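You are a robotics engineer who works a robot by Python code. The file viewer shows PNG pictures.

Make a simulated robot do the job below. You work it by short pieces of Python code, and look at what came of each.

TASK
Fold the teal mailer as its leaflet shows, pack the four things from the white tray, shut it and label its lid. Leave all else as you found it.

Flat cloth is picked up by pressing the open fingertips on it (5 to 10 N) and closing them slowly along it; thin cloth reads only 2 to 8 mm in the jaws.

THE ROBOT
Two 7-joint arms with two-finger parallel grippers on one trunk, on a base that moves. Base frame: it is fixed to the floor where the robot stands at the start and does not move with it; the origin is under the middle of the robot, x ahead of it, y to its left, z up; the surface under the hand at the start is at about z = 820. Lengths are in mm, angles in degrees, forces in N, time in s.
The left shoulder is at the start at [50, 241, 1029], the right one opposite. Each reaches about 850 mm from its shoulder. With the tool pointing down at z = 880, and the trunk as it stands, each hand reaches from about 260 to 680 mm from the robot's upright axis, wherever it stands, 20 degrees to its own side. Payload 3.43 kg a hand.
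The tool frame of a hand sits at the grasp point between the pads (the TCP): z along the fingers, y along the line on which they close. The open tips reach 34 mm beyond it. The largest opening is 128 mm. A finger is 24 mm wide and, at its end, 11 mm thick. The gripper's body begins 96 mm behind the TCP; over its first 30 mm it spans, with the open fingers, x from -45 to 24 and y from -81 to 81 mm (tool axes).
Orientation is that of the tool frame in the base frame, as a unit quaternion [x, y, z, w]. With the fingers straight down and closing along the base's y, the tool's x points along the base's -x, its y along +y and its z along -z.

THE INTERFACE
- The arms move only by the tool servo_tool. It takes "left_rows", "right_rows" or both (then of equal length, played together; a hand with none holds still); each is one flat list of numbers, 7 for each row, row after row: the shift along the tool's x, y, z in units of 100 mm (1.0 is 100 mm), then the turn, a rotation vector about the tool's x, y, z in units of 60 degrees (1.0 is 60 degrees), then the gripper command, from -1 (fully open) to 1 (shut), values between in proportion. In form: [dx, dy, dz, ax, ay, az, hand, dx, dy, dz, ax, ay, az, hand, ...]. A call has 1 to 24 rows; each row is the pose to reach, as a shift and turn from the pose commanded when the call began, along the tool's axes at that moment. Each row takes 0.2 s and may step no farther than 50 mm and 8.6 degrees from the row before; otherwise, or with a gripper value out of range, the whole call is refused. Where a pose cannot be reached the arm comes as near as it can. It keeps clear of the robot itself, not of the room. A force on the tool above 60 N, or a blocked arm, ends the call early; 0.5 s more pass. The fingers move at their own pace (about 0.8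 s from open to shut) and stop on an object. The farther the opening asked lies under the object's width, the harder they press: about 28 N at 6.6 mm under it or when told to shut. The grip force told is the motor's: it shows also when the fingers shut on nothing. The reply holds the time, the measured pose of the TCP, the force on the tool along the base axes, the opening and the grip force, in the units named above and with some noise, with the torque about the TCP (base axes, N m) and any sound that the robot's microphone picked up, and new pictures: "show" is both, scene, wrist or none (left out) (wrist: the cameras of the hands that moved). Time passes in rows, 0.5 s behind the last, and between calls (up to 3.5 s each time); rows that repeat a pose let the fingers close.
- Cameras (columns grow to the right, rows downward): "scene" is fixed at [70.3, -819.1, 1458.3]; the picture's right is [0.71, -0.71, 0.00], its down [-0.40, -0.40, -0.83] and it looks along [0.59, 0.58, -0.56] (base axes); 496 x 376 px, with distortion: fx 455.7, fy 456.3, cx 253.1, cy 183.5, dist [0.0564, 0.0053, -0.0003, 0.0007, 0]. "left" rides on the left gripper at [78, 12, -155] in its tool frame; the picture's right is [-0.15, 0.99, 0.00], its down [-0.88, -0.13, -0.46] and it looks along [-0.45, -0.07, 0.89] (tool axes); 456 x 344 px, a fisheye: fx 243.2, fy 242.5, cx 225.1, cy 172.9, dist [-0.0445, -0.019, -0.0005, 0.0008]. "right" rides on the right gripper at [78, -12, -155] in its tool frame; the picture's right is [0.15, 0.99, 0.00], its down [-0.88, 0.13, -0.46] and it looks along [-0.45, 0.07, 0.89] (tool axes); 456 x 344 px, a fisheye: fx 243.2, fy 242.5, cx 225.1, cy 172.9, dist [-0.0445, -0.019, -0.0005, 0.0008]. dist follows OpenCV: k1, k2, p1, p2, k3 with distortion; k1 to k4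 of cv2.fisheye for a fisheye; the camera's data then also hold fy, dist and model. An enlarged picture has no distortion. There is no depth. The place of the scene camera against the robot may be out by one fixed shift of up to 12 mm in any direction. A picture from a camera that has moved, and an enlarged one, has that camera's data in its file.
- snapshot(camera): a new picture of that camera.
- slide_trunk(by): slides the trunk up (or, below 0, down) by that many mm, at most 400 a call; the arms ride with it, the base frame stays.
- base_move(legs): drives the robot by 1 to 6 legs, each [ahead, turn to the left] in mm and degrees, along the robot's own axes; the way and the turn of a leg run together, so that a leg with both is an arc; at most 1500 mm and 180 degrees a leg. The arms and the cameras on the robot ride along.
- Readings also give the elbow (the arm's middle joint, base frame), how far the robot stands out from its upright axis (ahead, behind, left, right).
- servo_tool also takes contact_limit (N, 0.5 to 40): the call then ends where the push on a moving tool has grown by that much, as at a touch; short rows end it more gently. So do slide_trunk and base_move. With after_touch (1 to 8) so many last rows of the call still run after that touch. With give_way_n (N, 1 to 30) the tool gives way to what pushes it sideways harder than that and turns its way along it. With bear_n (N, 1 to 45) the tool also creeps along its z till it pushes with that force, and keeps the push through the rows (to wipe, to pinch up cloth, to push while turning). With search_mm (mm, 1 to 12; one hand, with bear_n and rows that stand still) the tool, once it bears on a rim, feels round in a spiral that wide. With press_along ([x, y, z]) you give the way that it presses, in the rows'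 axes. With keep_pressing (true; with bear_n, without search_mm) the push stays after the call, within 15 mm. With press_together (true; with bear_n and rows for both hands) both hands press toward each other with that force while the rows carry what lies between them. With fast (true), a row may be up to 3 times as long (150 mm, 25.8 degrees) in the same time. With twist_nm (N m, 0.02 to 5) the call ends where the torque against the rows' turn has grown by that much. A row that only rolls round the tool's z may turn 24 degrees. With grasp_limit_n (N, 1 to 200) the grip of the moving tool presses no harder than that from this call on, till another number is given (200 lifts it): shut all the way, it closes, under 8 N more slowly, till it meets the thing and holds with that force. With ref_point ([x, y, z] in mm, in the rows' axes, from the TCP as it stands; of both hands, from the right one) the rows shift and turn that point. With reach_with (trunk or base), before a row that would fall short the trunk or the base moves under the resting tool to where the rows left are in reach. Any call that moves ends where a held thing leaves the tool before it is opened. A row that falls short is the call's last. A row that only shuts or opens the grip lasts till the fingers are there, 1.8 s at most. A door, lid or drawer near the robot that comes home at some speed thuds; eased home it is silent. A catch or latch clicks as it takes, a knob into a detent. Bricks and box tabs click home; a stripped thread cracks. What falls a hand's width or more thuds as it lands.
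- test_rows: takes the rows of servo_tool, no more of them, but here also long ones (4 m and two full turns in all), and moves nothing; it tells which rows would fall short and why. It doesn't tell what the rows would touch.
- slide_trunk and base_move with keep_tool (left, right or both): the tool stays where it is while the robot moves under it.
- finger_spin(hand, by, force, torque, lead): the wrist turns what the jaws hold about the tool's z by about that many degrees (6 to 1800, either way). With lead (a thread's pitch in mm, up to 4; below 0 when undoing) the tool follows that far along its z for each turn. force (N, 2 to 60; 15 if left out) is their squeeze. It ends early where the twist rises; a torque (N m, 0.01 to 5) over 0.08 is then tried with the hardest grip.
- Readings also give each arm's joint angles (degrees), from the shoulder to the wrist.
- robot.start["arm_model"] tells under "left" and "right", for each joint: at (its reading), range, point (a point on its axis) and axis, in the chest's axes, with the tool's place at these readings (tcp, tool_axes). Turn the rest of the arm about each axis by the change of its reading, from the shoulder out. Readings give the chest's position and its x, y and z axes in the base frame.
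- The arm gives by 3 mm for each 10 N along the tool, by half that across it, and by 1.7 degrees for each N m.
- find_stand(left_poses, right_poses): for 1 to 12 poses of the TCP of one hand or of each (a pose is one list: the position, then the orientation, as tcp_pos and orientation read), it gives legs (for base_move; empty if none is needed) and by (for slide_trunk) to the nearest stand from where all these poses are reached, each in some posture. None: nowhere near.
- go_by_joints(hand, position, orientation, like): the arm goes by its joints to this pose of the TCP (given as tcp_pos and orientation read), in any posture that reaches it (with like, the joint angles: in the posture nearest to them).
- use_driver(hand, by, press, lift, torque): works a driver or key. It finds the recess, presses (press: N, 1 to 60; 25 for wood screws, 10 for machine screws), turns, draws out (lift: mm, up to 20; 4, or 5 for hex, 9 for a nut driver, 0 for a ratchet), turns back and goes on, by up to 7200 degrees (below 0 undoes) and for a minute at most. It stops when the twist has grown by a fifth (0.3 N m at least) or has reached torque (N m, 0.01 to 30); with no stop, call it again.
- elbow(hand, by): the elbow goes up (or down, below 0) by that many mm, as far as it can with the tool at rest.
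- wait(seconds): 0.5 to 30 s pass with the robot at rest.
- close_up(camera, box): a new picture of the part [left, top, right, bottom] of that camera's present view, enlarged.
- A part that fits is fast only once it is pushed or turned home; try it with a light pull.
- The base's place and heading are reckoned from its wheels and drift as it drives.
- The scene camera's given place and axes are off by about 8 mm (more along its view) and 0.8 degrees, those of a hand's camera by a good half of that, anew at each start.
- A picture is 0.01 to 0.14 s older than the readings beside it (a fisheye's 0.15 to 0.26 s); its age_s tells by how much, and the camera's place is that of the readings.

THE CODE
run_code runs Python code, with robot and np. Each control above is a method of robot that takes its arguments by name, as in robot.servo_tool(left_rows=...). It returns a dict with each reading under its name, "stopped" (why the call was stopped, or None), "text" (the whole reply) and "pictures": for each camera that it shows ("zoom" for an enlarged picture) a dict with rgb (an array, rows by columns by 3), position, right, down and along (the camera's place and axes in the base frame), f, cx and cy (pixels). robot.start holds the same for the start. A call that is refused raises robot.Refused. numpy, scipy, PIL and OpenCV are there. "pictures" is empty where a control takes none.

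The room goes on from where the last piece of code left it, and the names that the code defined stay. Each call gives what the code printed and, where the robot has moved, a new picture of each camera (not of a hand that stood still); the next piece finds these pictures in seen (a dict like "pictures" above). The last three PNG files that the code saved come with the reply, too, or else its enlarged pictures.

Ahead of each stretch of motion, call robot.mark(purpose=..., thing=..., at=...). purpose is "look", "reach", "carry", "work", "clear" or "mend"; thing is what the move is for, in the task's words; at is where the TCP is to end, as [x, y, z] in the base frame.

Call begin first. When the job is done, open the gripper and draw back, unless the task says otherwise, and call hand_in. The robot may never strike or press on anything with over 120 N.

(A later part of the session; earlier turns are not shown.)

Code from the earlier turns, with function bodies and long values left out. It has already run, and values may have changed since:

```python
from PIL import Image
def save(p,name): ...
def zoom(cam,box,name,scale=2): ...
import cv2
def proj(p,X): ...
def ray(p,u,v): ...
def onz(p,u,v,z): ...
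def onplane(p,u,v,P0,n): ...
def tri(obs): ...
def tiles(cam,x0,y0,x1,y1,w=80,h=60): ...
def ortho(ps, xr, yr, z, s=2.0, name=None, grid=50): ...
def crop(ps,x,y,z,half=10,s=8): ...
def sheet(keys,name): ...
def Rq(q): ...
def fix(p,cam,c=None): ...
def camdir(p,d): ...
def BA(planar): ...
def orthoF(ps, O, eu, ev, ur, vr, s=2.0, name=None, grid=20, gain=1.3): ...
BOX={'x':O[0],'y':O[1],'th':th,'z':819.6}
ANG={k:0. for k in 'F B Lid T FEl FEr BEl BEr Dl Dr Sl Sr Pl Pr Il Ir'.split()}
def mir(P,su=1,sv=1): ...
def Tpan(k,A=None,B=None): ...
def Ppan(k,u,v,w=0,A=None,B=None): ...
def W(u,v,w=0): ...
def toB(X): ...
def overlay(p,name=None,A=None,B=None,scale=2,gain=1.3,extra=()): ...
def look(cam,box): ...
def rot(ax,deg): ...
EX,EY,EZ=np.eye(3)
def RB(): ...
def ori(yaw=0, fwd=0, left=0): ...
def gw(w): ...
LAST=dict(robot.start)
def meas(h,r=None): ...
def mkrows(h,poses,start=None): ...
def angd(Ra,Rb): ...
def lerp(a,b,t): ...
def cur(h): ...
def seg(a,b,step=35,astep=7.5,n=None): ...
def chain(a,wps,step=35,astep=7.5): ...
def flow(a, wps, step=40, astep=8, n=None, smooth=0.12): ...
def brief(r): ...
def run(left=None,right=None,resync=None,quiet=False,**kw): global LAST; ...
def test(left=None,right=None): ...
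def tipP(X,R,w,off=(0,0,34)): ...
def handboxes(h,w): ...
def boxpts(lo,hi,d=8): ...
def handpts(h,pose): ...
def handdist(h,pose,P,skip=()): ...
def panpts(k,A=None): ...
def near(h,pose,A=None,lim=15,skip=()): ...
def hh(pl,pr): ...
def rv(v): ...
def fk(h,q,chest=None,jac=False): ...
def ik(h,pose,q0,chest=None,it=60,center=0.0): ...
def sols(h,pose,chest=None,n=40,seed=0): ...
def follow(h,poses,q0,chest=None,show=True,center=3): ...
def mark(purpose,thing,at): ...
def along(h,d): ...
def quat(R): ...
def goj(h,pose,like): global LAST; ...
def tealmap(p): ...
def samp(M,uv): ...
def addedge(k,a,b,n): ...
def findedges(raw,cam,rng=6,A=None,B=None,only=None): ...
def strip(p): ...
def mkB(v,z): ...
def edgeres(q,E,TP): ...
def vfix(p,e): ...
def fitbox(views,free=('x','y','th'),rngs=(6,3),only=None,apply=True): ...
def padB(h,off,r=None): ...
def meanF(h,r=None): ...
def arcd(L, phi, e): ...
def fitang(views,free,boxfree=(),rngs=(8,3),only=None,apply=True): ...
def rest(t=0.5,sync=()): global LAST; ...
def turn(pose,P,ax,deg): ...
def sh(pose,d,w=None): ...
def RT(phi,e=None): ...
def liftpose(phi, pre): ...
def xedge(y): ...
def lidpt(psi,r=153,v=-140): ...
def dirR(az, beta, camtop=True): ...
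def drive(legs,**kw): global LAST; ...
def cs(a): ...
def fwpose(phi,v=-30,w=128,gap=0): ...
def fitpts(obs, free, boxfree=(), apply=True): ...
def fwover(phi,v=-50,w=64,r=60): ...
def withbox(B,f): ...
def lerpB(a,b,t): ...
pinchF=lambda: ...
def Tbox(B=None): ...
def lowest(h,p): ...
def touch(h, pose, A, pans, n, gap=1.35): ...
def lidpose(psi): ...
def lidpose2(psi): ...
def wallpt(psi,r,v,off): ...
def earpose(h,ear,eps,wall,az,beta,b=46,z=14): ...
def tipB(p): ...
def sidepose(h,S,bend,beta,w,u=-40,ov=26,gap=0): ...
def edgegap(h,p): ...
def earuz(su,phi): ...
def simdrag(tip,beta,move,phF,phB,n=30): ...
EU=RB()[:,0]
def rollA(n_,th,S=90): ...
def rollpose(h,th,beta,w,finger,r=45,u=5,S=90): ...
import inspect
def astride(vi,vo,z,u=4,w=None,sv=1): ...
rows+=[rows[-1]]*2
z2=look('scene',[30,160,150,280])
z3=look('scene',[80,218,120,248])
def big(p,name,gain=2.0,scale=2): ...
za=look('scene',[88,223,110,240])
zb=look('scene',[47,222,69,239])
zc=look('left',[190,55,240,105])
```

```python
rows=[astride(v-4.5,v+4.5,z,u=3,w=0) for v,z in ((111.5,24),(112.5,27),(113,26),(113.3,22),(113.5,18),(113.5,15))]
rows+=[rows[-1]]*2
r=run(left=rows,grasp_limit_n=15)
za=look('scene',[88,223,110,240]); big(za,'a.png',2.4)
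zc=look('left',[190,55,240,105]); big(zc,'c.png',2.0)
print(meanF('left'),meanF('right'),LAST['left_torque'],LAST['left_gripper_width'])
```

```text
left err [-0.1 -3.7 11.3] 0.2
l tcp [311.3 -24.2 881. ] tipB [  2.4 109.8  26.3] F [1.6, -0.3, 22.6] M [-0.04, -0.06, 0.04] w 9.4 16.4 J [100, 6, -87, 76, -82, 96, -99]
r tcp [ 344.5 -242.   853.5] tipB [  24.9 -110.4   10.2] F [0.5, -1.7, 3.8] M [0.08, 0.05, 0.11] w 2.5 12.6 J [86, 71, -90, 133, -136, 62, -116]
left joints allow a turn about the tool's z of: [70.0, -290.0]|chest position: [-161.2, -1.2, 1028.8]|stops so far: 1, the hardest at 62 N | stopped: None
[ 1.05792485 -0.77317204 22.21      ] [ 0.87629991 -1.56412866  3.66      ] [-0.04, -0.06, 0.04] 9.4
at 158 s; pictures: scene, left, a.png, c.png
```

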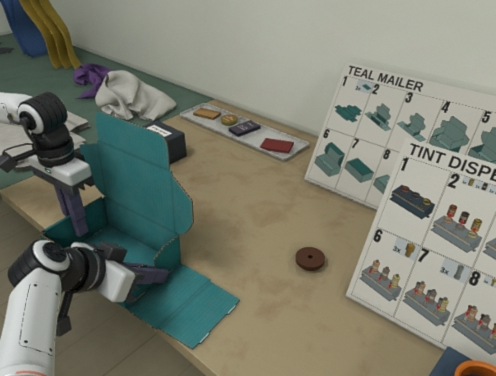

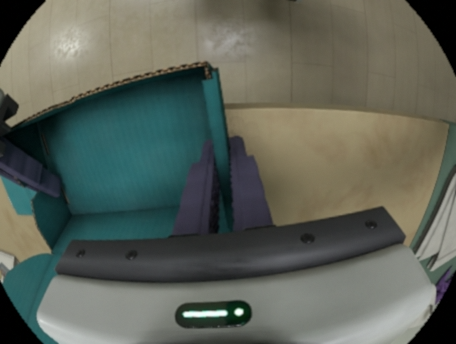

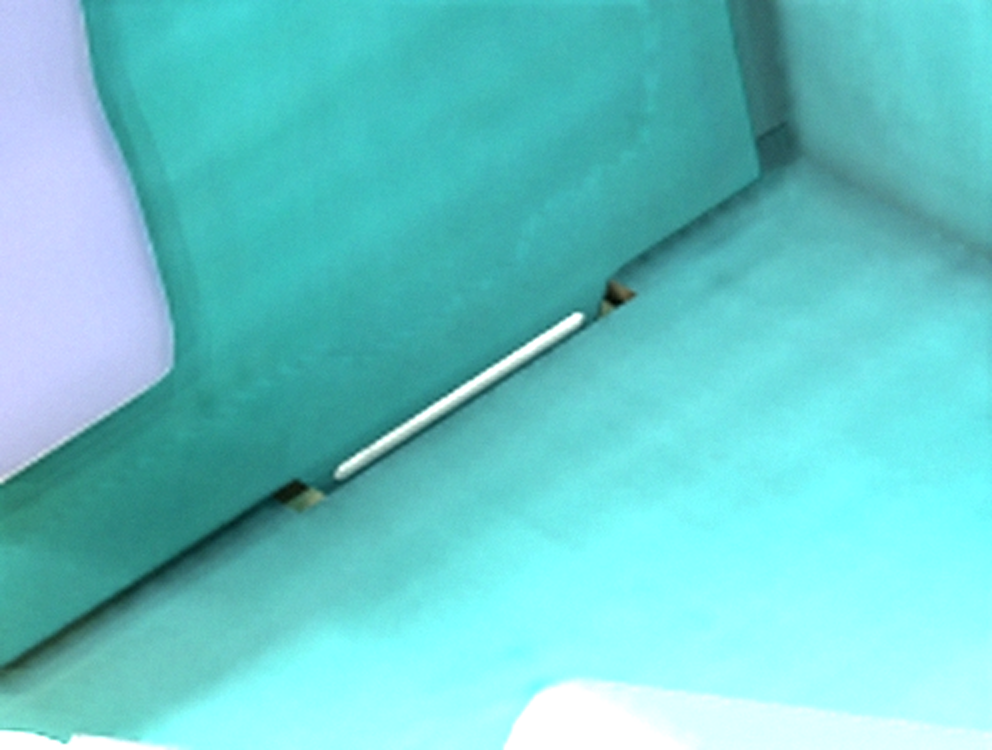

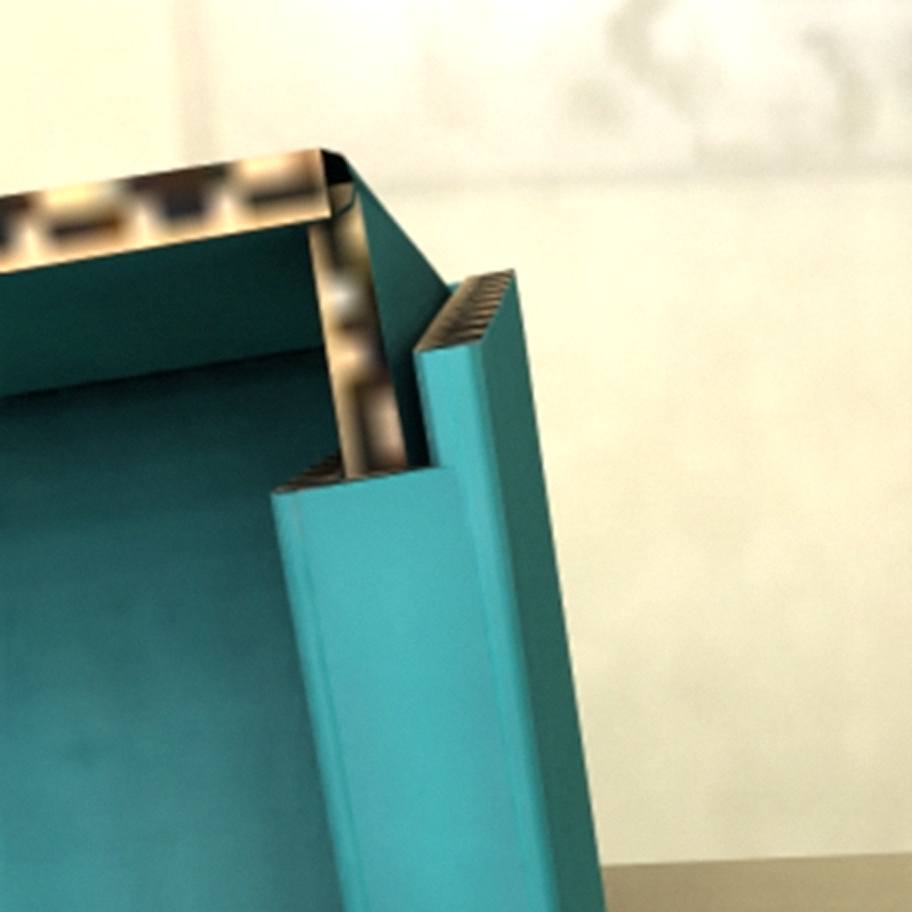

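```python
def P2(p,x,y): return ((x+.5)/2-.5,(y+.5)/2-.5)
def onB(p,x,y,z):
    q=P2(p,x,y); return toB(onz(p,q[0],q[1],BOX['z']+z)).round(2)
print('F inner top corner',onB(zc,330,217,72.3),'F outer',onB(zc,322,149,72))
print('outer wall front top inner',onB(zc,417,352,73.7),'outer',onB(zc,472,344,73.7))
print('spine front',onB(zc,440,467,75),'inner',onB(zc,272,492,74))
print('ear',onB(zc,345,478,71),onB(zc,405,470,71),onB(zc,310,222,71))
print('floor corner',onB(zc,322,348,1.35), 'outer wall front bottom',onB(zc,514,270,0))
print('slot',onB(za,303,513,1.35),onB(za,636,294,1.35))
for nm,(x,y) in dict(sh1=(297,479),sh2=(612,276),b1=(338,473),b2=(581,317),corner=(760,176)).items():
    print(nm,[onB(za,x,y,z).tolist() for z in (1.35,2.35,3.35,4.35)])
zd=look('scene',[88,188,110,205]); big(zd,'a.png',2.0)
ze=look('left',[205,190,255,240]); big(ze,'b.png',2.4)
zf=look('scene',[30,150,220,300]); overlay(zf,'c.png',gain=1.6)
```

```text
F inner top corner [-75.44 110.64  72.3 ] F outer [-77.76 110.73  72.  ]
outer wall front top inner [-70.39 113.23  73.7 ] outer [-70.37 115.37  73.7 ]
spine front [-66.32 113.51  75.  ] inner [-66.26 106.81  74.  ]
ear [-66.12 109.47  71.  ] [-66.08 111.89  71.  ] [-75.35 109.75  71.  ]
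floor corner [-67.7  103.59   1.35] outer wall front bottom [-70.15 115.18   0.  ]
slot [ 23.   102.77   1.35] [ 51.73 103.16   1.35]
sh1 [[25.06, 106.13, 1.35], [24.43, 104.96, 2.35], [23.8, 103.8, 3.35], [23.16, 102.64, 4.35]]
sh2 [[52.04, 106.18, 1.35], [51.36, 105.02, 2.35], [50.69, 103.86, 3.35], [50.02, 102.7, 4.35]]
b1 [[27.12, 104.32, 1.35], [26.49, 103.16, 2.35], [25.85, 102.0, 3.35], [25.22, 100.84, 4.35]]
b2 [[47.84, 104.28, 1.35], [47.18, 103.12, 2.35], [46.51, 101.96, 3.35], [45.84, 100.8, 4.35]]
corner [[65.4, 106.63, 1.35], [64.7, 105.47, 2.35], [64.01, 104.3, 3.35], [63.31, 103.14, 4.35]]
at 158 s; pictures: a.png, b.png, c.png
```

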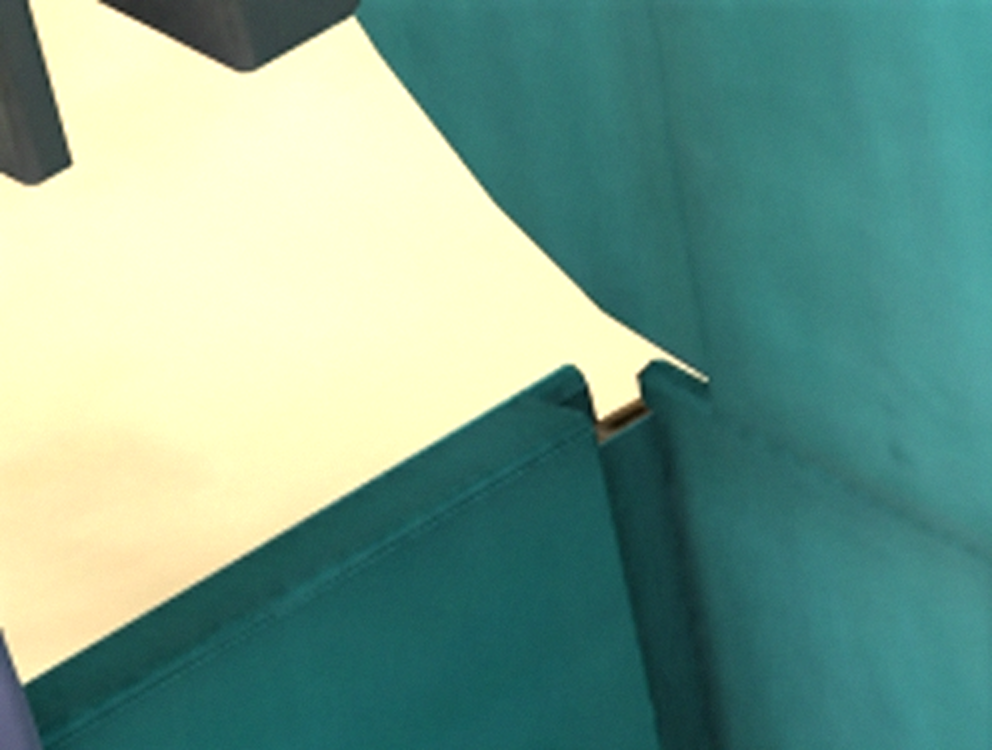

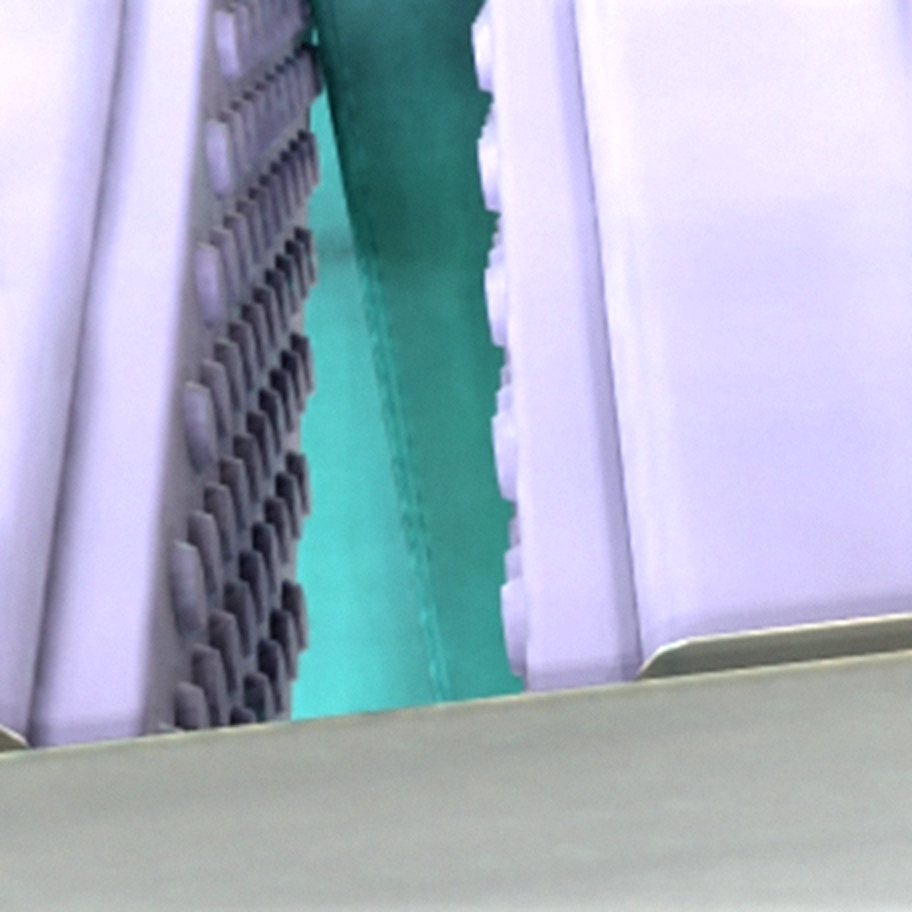

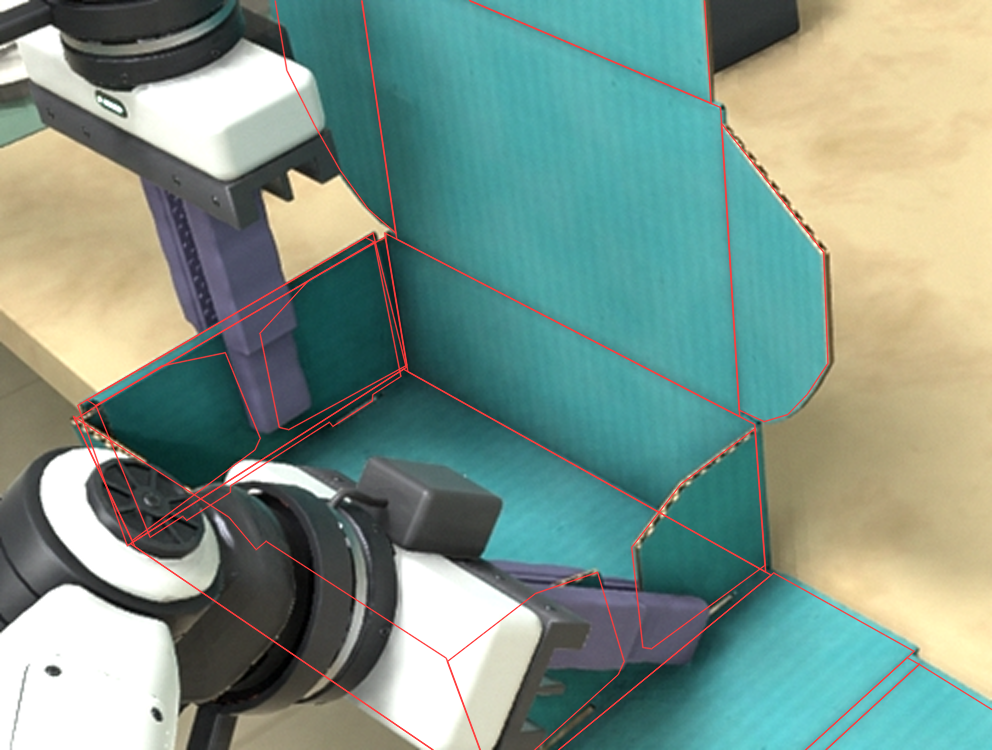

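```python
rows=[astride(v-4.5,v+4.5,z,u=3,w=0) for v,z in ((113.5,15),(113.5,15),(113.5,13),(114,10),(114.5,7),(115,4),(115,3))]
rows+=[rows[-1]]*2
hr=cur('right'); rr=[sh(hr,EZ*min(i+1,3)*1.5,w=16) for i in range(len(rows))]
mark('work','teal mailer: left inner wall, pressed down until its tabs click',sh(rows[-1],EZ*20)[0])
r=run(left=rows,right=rr,grasp_limit_n=200)
za=look('scene',[88,223,110,240]); big(za,'a.png',2.4)
zc=look('left',[190,55,240,105]); big(zc,'b.png',2.0)
zf=look('scene',[30,150,220,300]); overlay(zf,'c.png',gain=1.6)
print(meanF('left'),meanF('right'),LAST['left_torque'],LAST['left_gripper_width'])
```

```text
left err [ 0.4 -4.9 21. ] 0.89
right err [ 1.2 -0.1 -2.1] 0.26
l tcp [311.6 -24.  878.7] tipB [  3.  109.7  24. ] F [1.6, -1.6, 38.3] M [0.04, 0.0, 0.07] w 9.1 27.9 J [99, 6, -87, 77, -82, 95, -99]
r tcp [ 343.9 -241.9  857. ] tipB [  24.5 -110.2   13.9] F [0.0, -1.1, 1.1] M [0.03, 0.02, -0.01] w 15.6 0.0 J [86, 70, -90, 133, -136, 62, -116]
left joints allow a turn about the tool's z of: [70.0, -290.0]|right joints allow a turn about the tool's z of: [350.0, -60.0]|chest position: [-160.8, -0.7, 1028.7]|heard: click, click|stops so far: 1, the hardest at 62 N | stopped: None
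[ 1.04845506 -1.13650429 38.84      ] [-0.02489524  0.21697978 -0.03      ] [0.04, 0.0, 0.07] 9.1
at 161 s; pictures: scene, right, a.png, b.png, c.png
```

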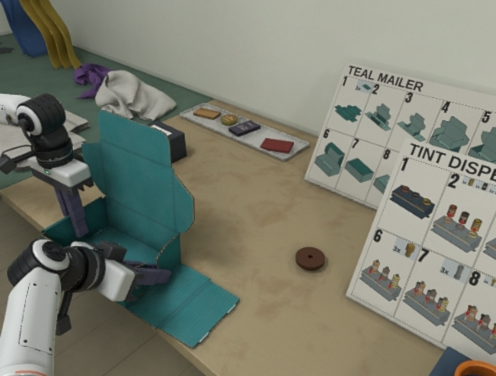

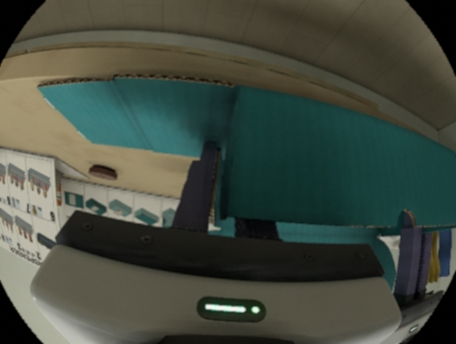

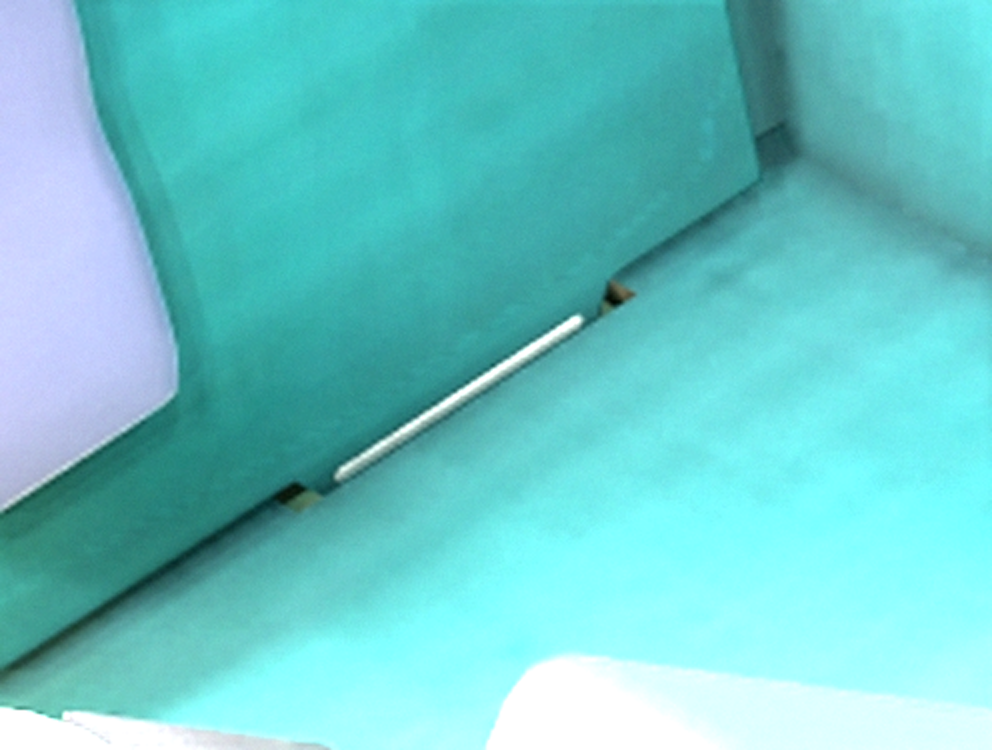

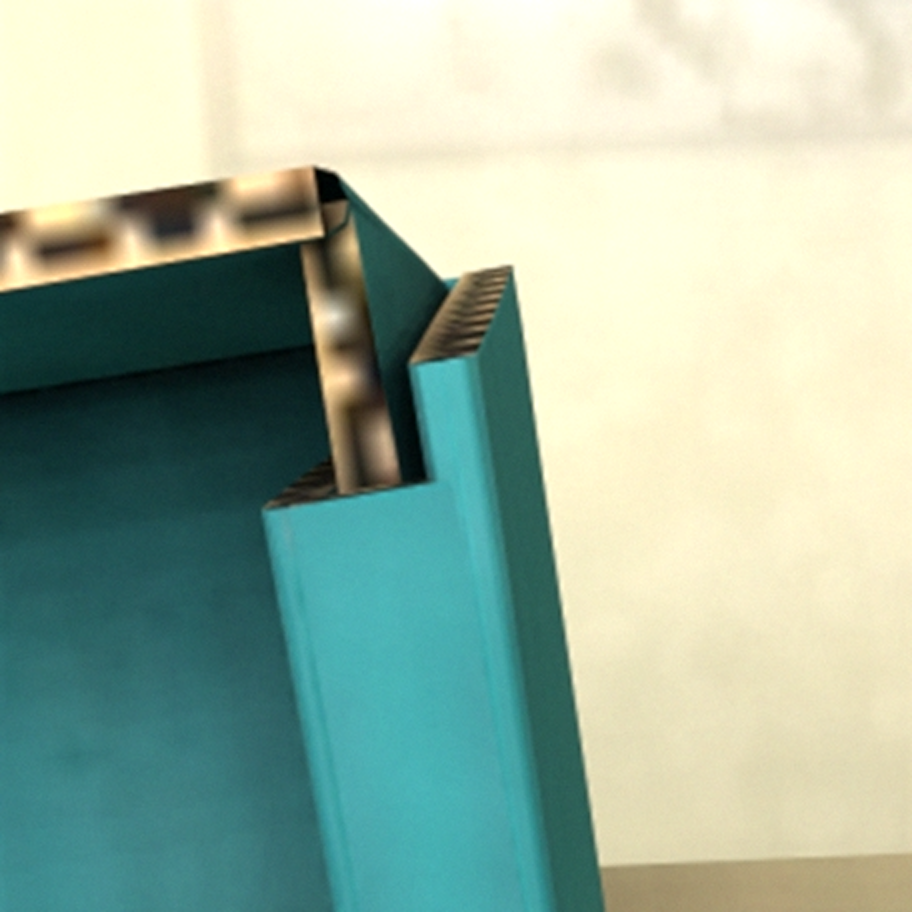

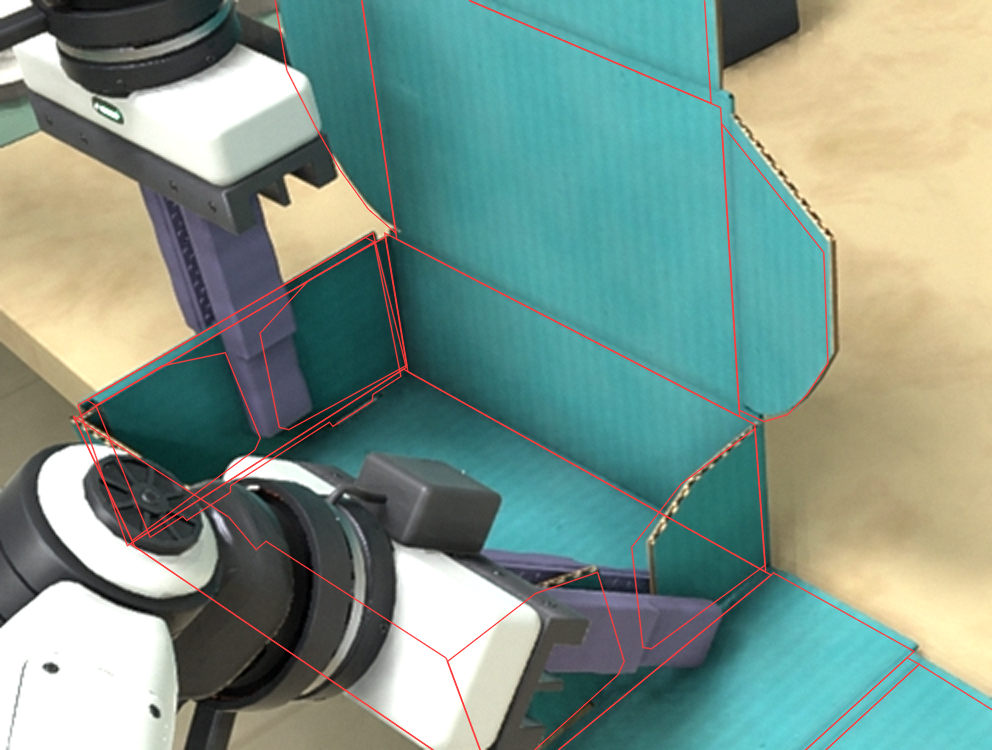

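```python
print(robot.start['text'])
zt=look('scene',[175,95,315,170]); big(zt,'a.png',1.0)
pl_=fix(robot.snapshot(camera='left')['pictures']['left'],'left'); big(pl_,'b.png',1.3)
pr_=fix(robot.snapshot(camera='right')['pictures']['right'],'right'); big(pr_,'c.png',1.3)
```

```text
clock: 0.0
left_tcp_pos: [438.6, 38.5, 1007.5]
left_orientation: [-0.001, 1.0, 0.0, 0.0]
left_contact_force: [0.5, -0.2, -0.3]
left_torque: [0.03, -0.02, 0.02]
left_gripper_width: 127.9
left_finger_force: 0.2
left_joint angles: [114.1, 15.0, -83.1, 81.3, -68.2, 105.7, -109.1]
left_elbow: [325.9, 302.9, 1157.6]
right_tcp_pos: [313.9, -199.5, 1000.2]
right_orientation: [0.0, 1.0, 0.0, -0.001]
right_contact_force: [0.0, -0.9, -0.6]
right_torque: [0.02, -0.01, -0.01]
right_gripper_width: 128.1
right_finger_force: 0.0
right_joint angles: [-17.1, 137.7, 48.4, 120.3, -40.6, 83.7, -124.7]
right_elbow: [132.7, -439.1, 1254.9]
trunk travel left (down, up): [-200.0, 201.0]
robot x, y, heading: [2.5, 2.1, -0.1]
stands out: [484.0, 280.0, 365.0, 510.0]
chest position: [-0.7, -0.6, 1028.3]
chest axes: [[1.0, 0.0, 0.0], [0.0, 1.0, 0.0], [0.0, 0.0, 1.0]]
at 161 s; pictures: a.png, b.png, c.png
```

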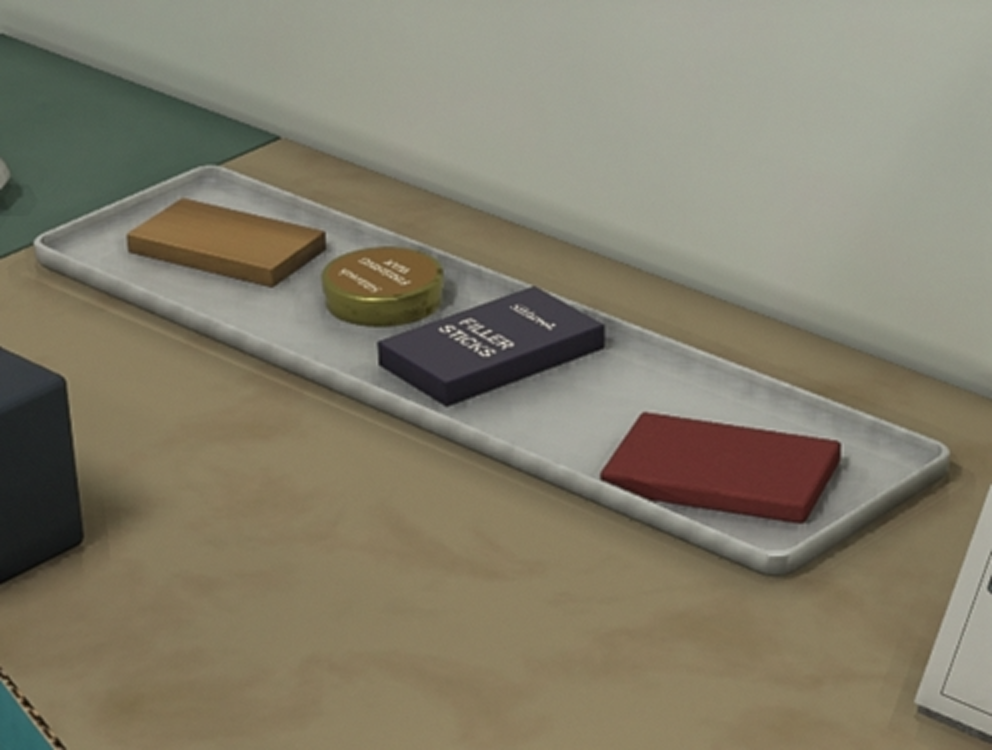

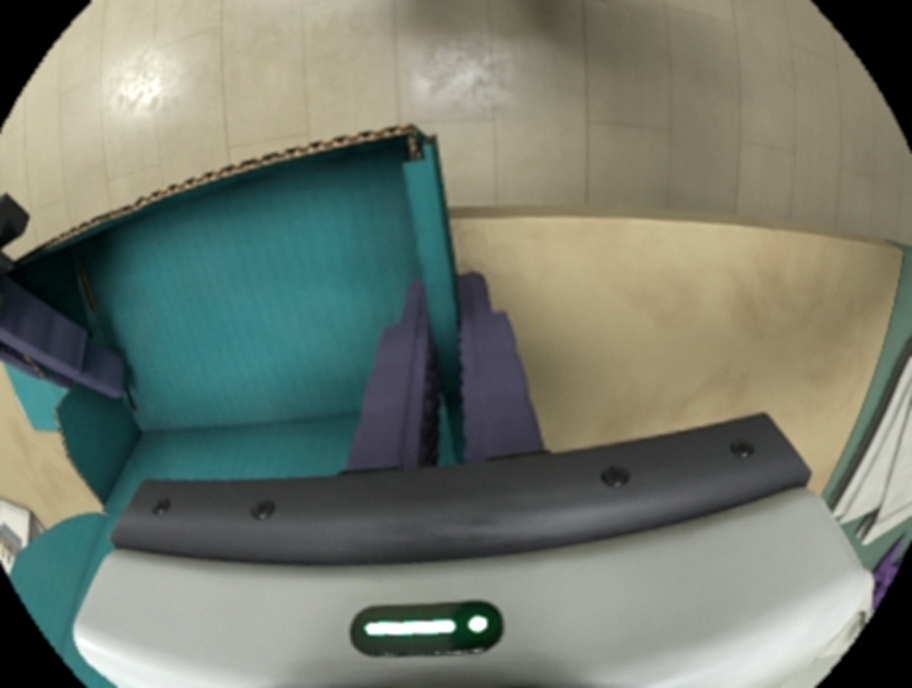

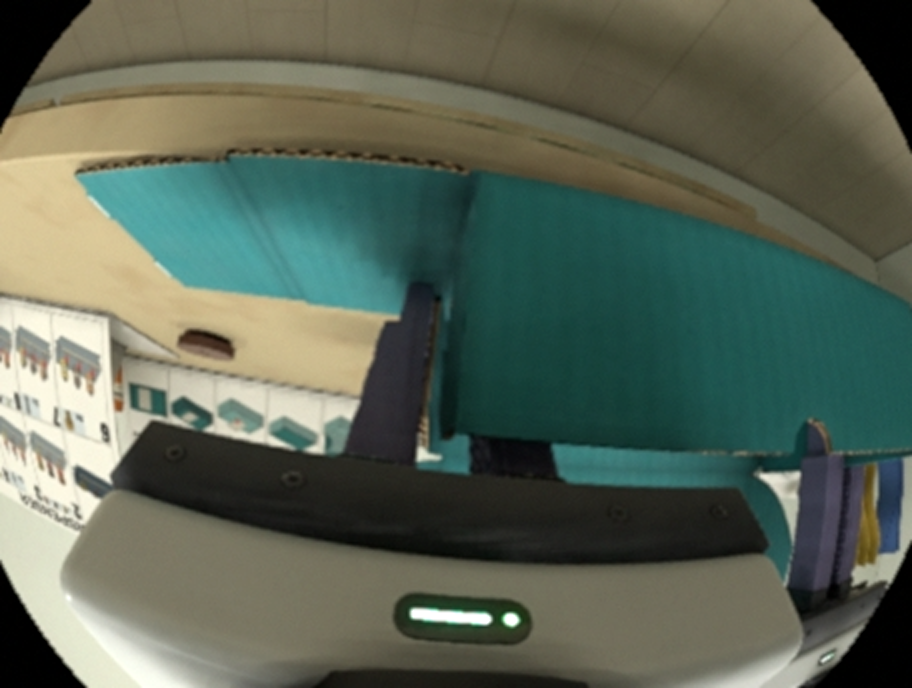

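```python
zl=look('scene',[300,60,496,208]); big(zl,'a.png',1.0)
zl2=look('scene',[305,130,395,200]); big(zl2,'b.png',1.0)
zl3=look('right',[30,165,190,245]); im=cv2.resize(zl3['rgb'],None,fx=2,fy=2,interpolation=cv2.INTER_CUBIC)[::-1,::-1]; Image.fromarray(np.ascontiguousarray(im)).save('c.png')
```

```text
at 161 s; pictures: a.png, b.png, c.png
```

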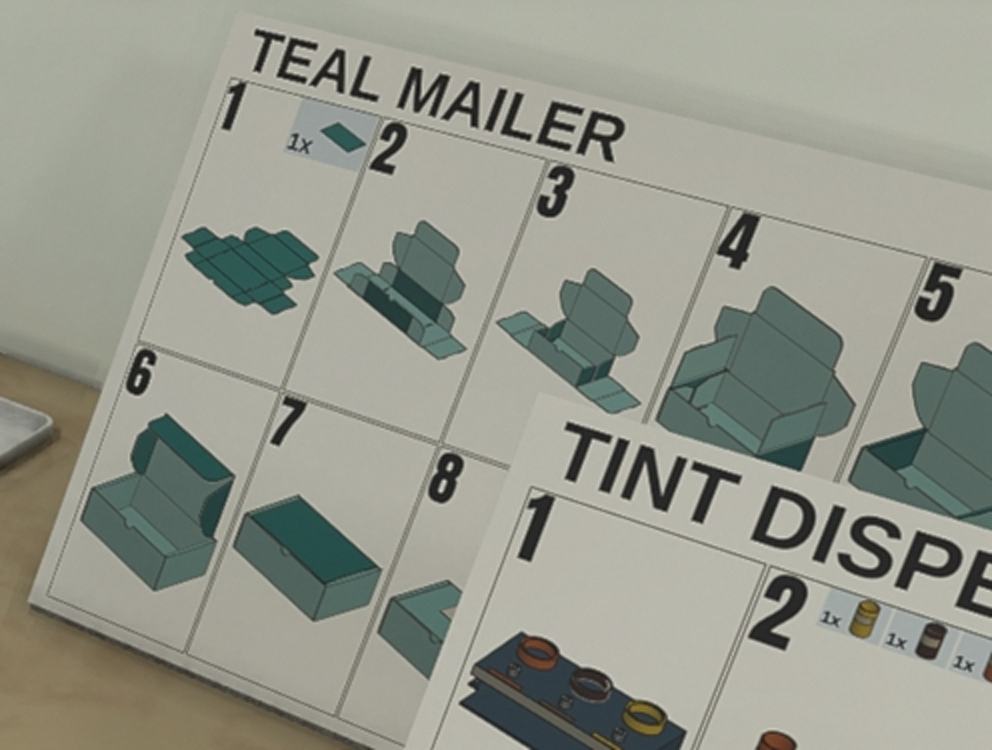

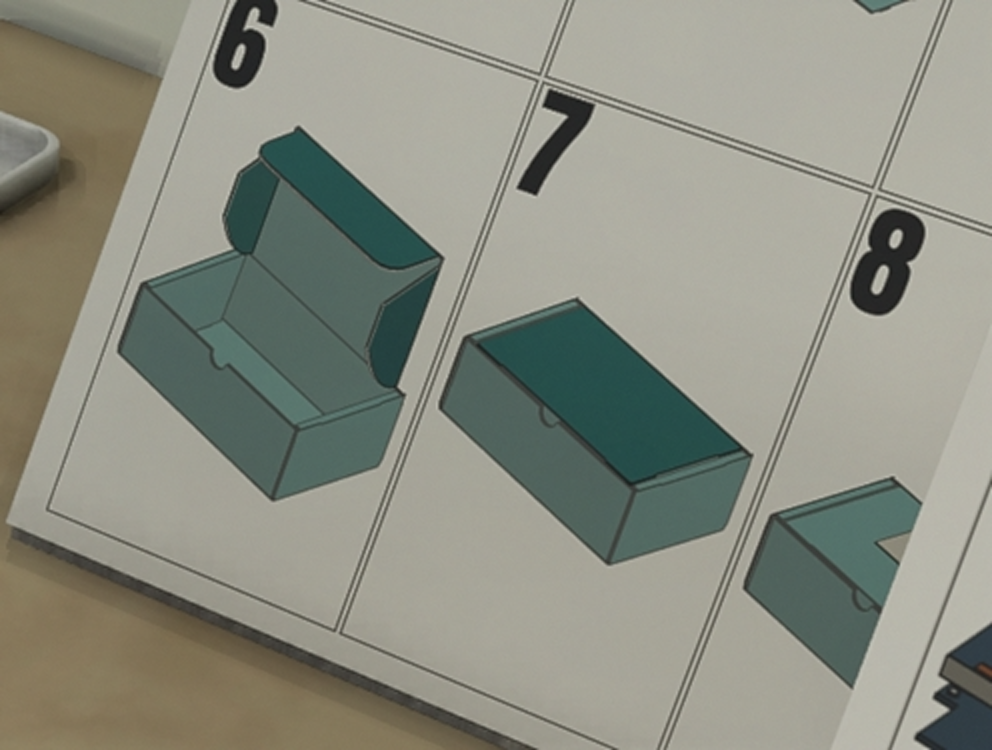

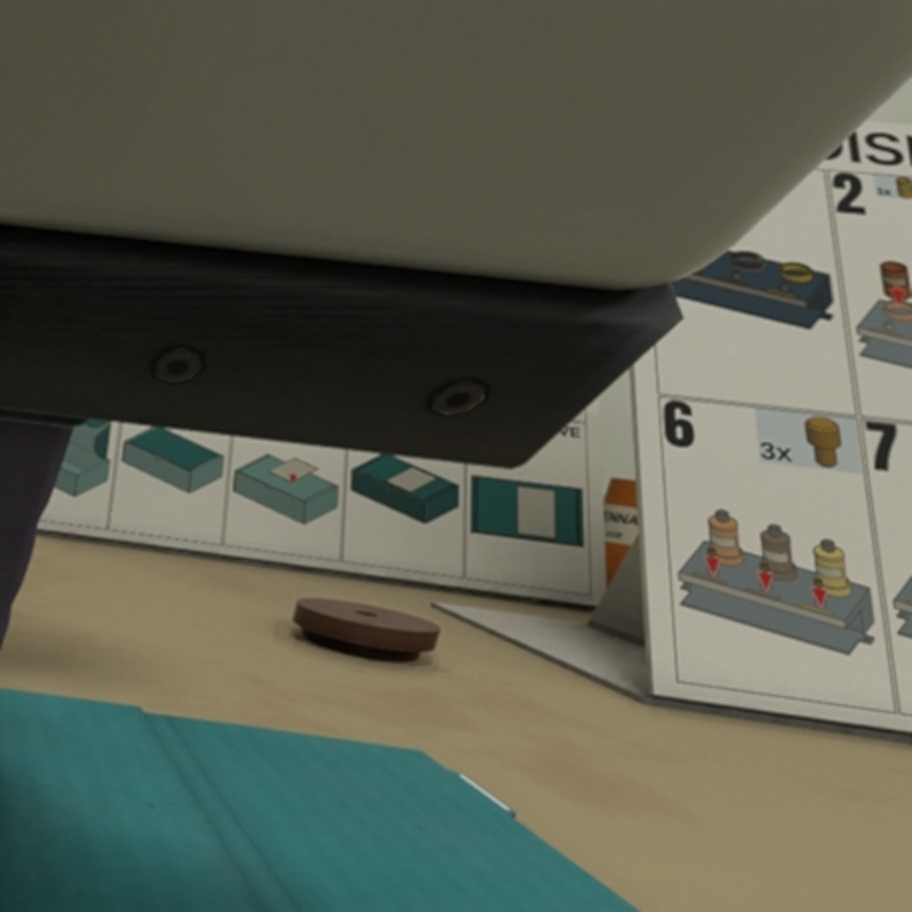

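```python
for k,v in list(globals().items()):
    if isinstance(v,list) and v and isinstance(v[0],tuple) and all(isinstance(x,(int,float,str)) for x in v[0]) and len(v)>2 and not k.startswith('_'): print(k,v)
def onZ(p,x,y,z):
    q=P2(p,x,y); return onz(p,q[0],q[1],z)
def rect(p,pts,z):
    P=np.array([onZ(p,x,y,z) for x,y in pts]); c=P.mean(0); e1=(P[1]-P[0]+P[2]-P[3])/2; e2=(P[3]-P[0]+P[2]-P[1])/2
    print('c',c.round(1),'L1',np.linalg.norm(e1).round(1),round(np.degrees(np.arctan2(e1[1],e1[0])),1),'L2',np.linalg.norm(e2).round(1),round(np.degrees(np.arctan2(e2[1],e2[0])),1)); return P
def height(p,top,bot,zb):
    X=onZ(p,*bot,zb); q=P2(p,*top); d=ray(p,*q); o=p['position']; t=((X-o)[:2]@d[:2])/(d[:2]@d[:2]); return (o+d*t)[2]-zb
print(height(zt,(271,271),(273,285),823),height(zt,(445,383),(446,404),823),height(zt,(806,508),(804,522),823),height(zt,(383,296),(383,326),823))
rect(zt,[(184,198),(325,231),(271,271),(128,235)],832)
rect(zt,[(537,287),(605,324),(445,383),(378,342)],835)
rect(zt,[(642,413),(841,440),(806,508),(603,468)],832)
print(onZ(zt,383,271,841),np.linalg.norm(onZ(zt,322,275,841)-onZ(zt,444,268,841)))
rect(zt,[(210,164),(955,452),(778,562),(28,243)],832)
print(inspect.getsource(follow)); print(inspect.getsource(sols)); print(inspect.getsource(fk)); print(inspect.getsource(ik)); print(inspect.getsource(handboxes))
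```

```text
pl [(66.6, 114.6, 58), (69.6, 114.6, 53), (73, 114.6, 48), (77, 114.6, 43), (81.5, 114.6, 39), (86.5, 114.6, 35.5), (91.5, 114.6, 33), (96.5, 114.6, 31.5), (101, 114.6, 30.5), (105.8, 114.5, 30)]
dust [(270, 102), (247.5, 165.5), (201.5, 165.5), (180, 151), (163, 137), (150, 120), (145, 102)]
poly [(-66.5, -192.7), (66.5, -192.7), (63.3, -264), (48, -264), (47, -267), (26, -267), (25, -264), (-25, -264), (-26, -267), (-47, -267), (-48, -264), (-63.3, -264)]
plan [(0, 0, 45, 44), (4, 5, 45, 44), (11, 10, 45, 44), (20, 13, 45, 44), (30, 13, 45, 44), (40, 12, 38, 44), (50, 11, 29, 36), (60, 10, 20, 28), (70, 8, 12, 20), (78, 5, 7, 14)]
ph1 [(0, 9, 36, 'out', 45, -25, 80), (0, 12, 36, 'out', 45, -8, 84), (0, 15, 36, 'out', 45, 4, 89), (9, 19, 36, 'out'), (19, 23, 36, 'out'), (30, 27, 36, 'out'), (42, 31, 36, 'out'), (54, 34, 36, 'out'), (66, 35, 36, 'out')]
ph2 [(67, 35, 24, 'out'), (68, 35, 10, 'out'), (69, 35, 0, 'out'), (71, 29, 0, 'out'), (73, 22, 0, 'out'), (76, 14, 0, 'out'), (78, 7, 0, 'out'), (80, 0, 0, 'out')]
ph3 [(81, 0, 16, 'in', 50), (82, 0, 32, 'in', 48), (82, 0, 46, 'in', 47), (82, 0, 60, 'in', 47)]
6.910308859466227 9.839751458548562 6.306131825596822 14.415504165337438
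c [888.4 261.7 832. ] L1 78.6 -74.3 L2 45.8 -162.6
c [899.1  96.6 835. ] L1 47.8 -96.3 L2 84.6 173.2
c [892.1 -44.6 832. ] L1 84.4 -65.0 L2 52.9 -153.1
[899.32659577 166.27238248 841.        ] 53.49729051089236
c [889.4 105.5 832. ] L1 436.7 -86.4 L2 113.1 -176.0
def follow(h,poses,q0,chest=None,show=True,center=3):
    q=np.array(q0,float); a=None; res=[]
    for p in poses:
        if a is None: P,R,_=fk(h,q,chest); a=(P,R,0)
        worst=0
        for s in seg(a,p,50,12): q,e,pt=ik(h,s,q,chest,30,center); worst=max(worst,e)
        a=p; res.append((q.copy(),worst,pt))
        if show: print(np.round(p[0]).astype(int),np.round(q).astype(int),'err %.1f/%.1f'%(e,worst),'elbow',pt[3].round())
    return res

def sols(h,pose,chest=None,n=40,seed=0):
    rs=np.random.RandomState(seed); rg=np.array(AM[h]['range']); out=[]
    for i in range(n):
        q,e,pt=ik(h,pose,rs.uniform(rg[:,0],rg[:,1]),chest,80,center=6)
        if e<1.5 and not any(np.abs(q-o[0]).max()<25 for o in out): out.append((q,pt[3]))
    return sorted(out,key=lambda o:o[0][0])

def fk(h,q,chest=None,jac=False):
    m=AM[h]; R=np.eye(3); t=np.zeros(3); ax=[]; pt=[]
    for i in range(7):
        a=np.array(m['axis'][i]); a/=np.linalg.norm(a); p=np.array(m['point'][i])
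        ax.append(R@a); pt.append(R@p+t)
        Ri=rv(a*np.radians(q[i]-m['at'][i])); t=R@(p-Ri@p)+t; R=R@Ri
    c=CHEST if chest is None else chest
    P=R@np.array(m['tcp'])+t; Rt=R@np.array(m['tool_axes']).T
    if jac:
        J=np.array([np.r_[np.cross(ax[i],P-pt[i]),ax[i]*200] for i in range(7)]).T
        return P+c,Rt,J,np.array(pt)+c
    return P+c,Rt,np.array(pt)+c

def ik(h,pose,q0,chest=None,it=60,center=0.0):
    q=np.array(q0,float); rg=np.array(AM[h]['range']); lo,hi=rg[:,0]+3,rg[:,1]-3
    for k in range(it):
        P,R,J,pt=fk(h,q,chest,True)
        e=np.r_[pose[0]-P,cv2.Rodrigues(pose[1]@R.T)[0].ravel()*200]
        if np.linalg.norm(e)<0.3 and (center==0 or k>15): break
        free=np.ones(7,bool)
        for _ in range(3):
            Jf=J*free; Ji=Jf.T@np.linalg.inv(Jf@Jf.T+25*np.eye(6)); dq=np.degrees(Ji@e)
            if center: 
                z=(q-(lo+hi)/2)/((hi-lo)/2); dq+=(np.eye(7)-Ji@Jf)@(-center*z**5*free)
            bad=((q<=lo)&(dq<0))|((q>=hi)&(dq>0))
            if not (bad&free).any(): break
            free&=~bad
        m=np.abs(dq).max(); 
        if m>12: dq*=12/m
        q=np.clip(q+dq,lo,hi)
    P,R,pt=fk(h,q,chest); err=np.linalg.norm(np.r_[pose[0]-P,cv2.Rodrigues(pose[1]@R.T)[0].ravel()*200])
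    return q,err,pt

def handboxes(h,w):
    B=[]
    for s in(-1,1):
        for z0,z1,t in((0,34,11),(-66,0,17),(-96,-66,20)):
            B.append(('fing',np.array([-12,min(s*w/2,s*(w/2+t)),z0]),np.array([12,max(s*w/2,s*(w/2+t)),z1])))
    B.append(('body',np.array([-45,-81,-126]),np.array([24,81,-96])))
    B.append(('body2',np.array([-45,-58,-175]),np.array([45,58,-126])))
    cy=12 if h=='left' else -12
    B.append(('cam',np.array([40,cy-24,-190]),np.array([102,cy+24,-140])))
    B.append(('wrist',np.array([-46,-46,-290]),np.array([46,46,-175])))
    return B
at 161 s; pictures: none, as the robot has not moved
```

```python
ANG.update(F=84.4)
fitpts([(zf,'BEr',124.5,-175,650,541),(zf,'B',142,-110,759,422),(zf,'Lid',276.5,-102,729,92),(zf,'Dr',247.5,-165.5,832,237),(zf,'Dr',201.5,-165.5,835,352),(zf,'FEr',-124.5,-175,594,569)],['B','Lid','Dr','BEr','FEr'])
CHEST=np.array(LAST['chest position'])
piv=W(3,110,0); dth=-7.4
c2=piv+rot(EZ,dth)@(W(0,0,0)-piv); BOX2=dict(BOX,x=c2[0],y=c2[1],th=BOX['th']+dth); print(BOX2)
BOX1=dict(BOX)
hr=cur('right'); print(tipB(hr))
r1=sh(hr,EZ*45-EU()*30 if callable(EU) else EZ*45-EU*30)
print(callable(EU))
```

```text
{'B': 83.3, 'Lid': 0.0, 'Dr': 13.9, 'BEr': 84.4, 'FEr': 90.5} {} res [0.8 1.1 3.5 2.5 1.4 0.6]
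{'x': np.float64(312.8087230362086), 'y': np.float64(-134.03103698358424), 'th': np.float64(2.000167271531442), 'z': 820.7, 'tilt': 0.0}
[  23. -110.   16.]
False
at 161 s; pictures: none, as the robot has not moved
```

```python
def UU(): return RB()[:,0]
def VV(): return RB()[:,1]
ANG.update(Sr=0,Pr=0,Ir=0)
s0=withbox(BOX2,lambda: sidepose('right',0,0,45,44,gap=5)[0])
pre=sh(s0,-s0[1][:,2]*42)
r1=sh(hr,EZ*35-UU()*22,w=18); r2=sh(hr,EZ*72-UU()*45-VV()*6,w=22)
mid=lerp(r2,pre,0.55); mid=sh(mid,EZ*28,w=44)
rr=[lerp(hr,r1,0.4),r1]+flow(r1,[r2,mid,pre],step=40,astep=8)
n=len(rr); print(n)
l0=astride(106,115,22.5,u=3,w=0); lc=cur('left')
ll=[lerp(lc,l0,t) for t in (0.35,0.7,1)]+[l0]
k=n-len(ll)
for i in range(k):
    t=(i+1)/k; t=3*t*t-2*t**3; ll.append(turn(l0,piv,EZ,dth*t))
test(left=ll,right=rr)
for i,p in enumerate(rr):
    t=max(0,(i+1-4)/k); t=3*t*t-2*t**3; c=piv+rot(EZ,dth*t)@(withbox(BOX1,lambda:W(0,0,0))-piv); Bt=dict(BOX1,x=c[0],y=c[1],th=BOX1['th']+dth*t)
    print(i,tipB(p),round(p[2]),withbox(Bt,lambda: near('right',p,lim=12)),round(lowest('right',p)),hh(ll[i],p)[0])
res=follow('right',[rr[3],rr[7],rr[-1]],LAST['right_joint angles'])
print(withbox(BOX2,lambda:(edgegap('right',s0),toB(np.array([xedge(-400),-400,820])))))
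```

```text
14
right hand would fall short: row 14 (row 14: joint 6, 7 at its end (1 is at the shoulder); short by 11.0 mm and 3.0 degrees; another posture of the arm reaches the last pose; with reach_with the robot looks for a place from which the rows are in reach)
0 [  14. -110.   30.] 17 {'FEr': (7.9, 'fing'), 'BEr': (1.9, 'fing')} 22 69.1
1 [   1. -110.   51.] 18 {'FEr': (8.4, 'fing'), 'BEr': (3.1, 'fing')} 43 74.8
2 [  -9. -113.   68.] 20 {'FEr': (6.7, 'fing')} 60 82.7
3 [ -22. -122.   83.] 23 {'FEr': (4.5, 'fing')} 75 101.3
4 [ -30. -135.   84.] 27 {'FEr': (6.4, 'fing')} 74 123.2
5 [ -37. -149.   81.] 31 {} 70 146.2
6 [ -44. -164.   79.] 36 {} 66 170.4
7 [ -51. -179.   77.] 40 {} 61 192.4
8 [ -58. -193.   72.] 44 {} 55 207.3
9 [ -65. -208.   62.] 44 {} 43 226.2
10 [ -72. -223.   49.] 44 {} 29 246.2
11 [ -79. -238.   37.] 44 {} 16 266.4
12 [ -85. -251.   27.] 44 {} 5 283.7
13 [ -88. -258.   22.] 44 {} 0 292.9
[ 301 -261  926] [  95   79  -81  138 -116   68 -124] err 0.0/0.0 elbow [ -32. -542. 1039.]
[ 292 -331  925] [  93   86  -76  114  -74   71 -157] err 0.0/0.0 elbow [ -68. -550. 1036.]
[ 283 -426  867] [  43   63  -14   73  -73  112 -169] err 16.7/16.7 elbow [   3. -515.  935.]
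(9.9, array([ -17.74652221, -265.51133593,   -0.7       ]))
at 161 s; pictures: scene
```

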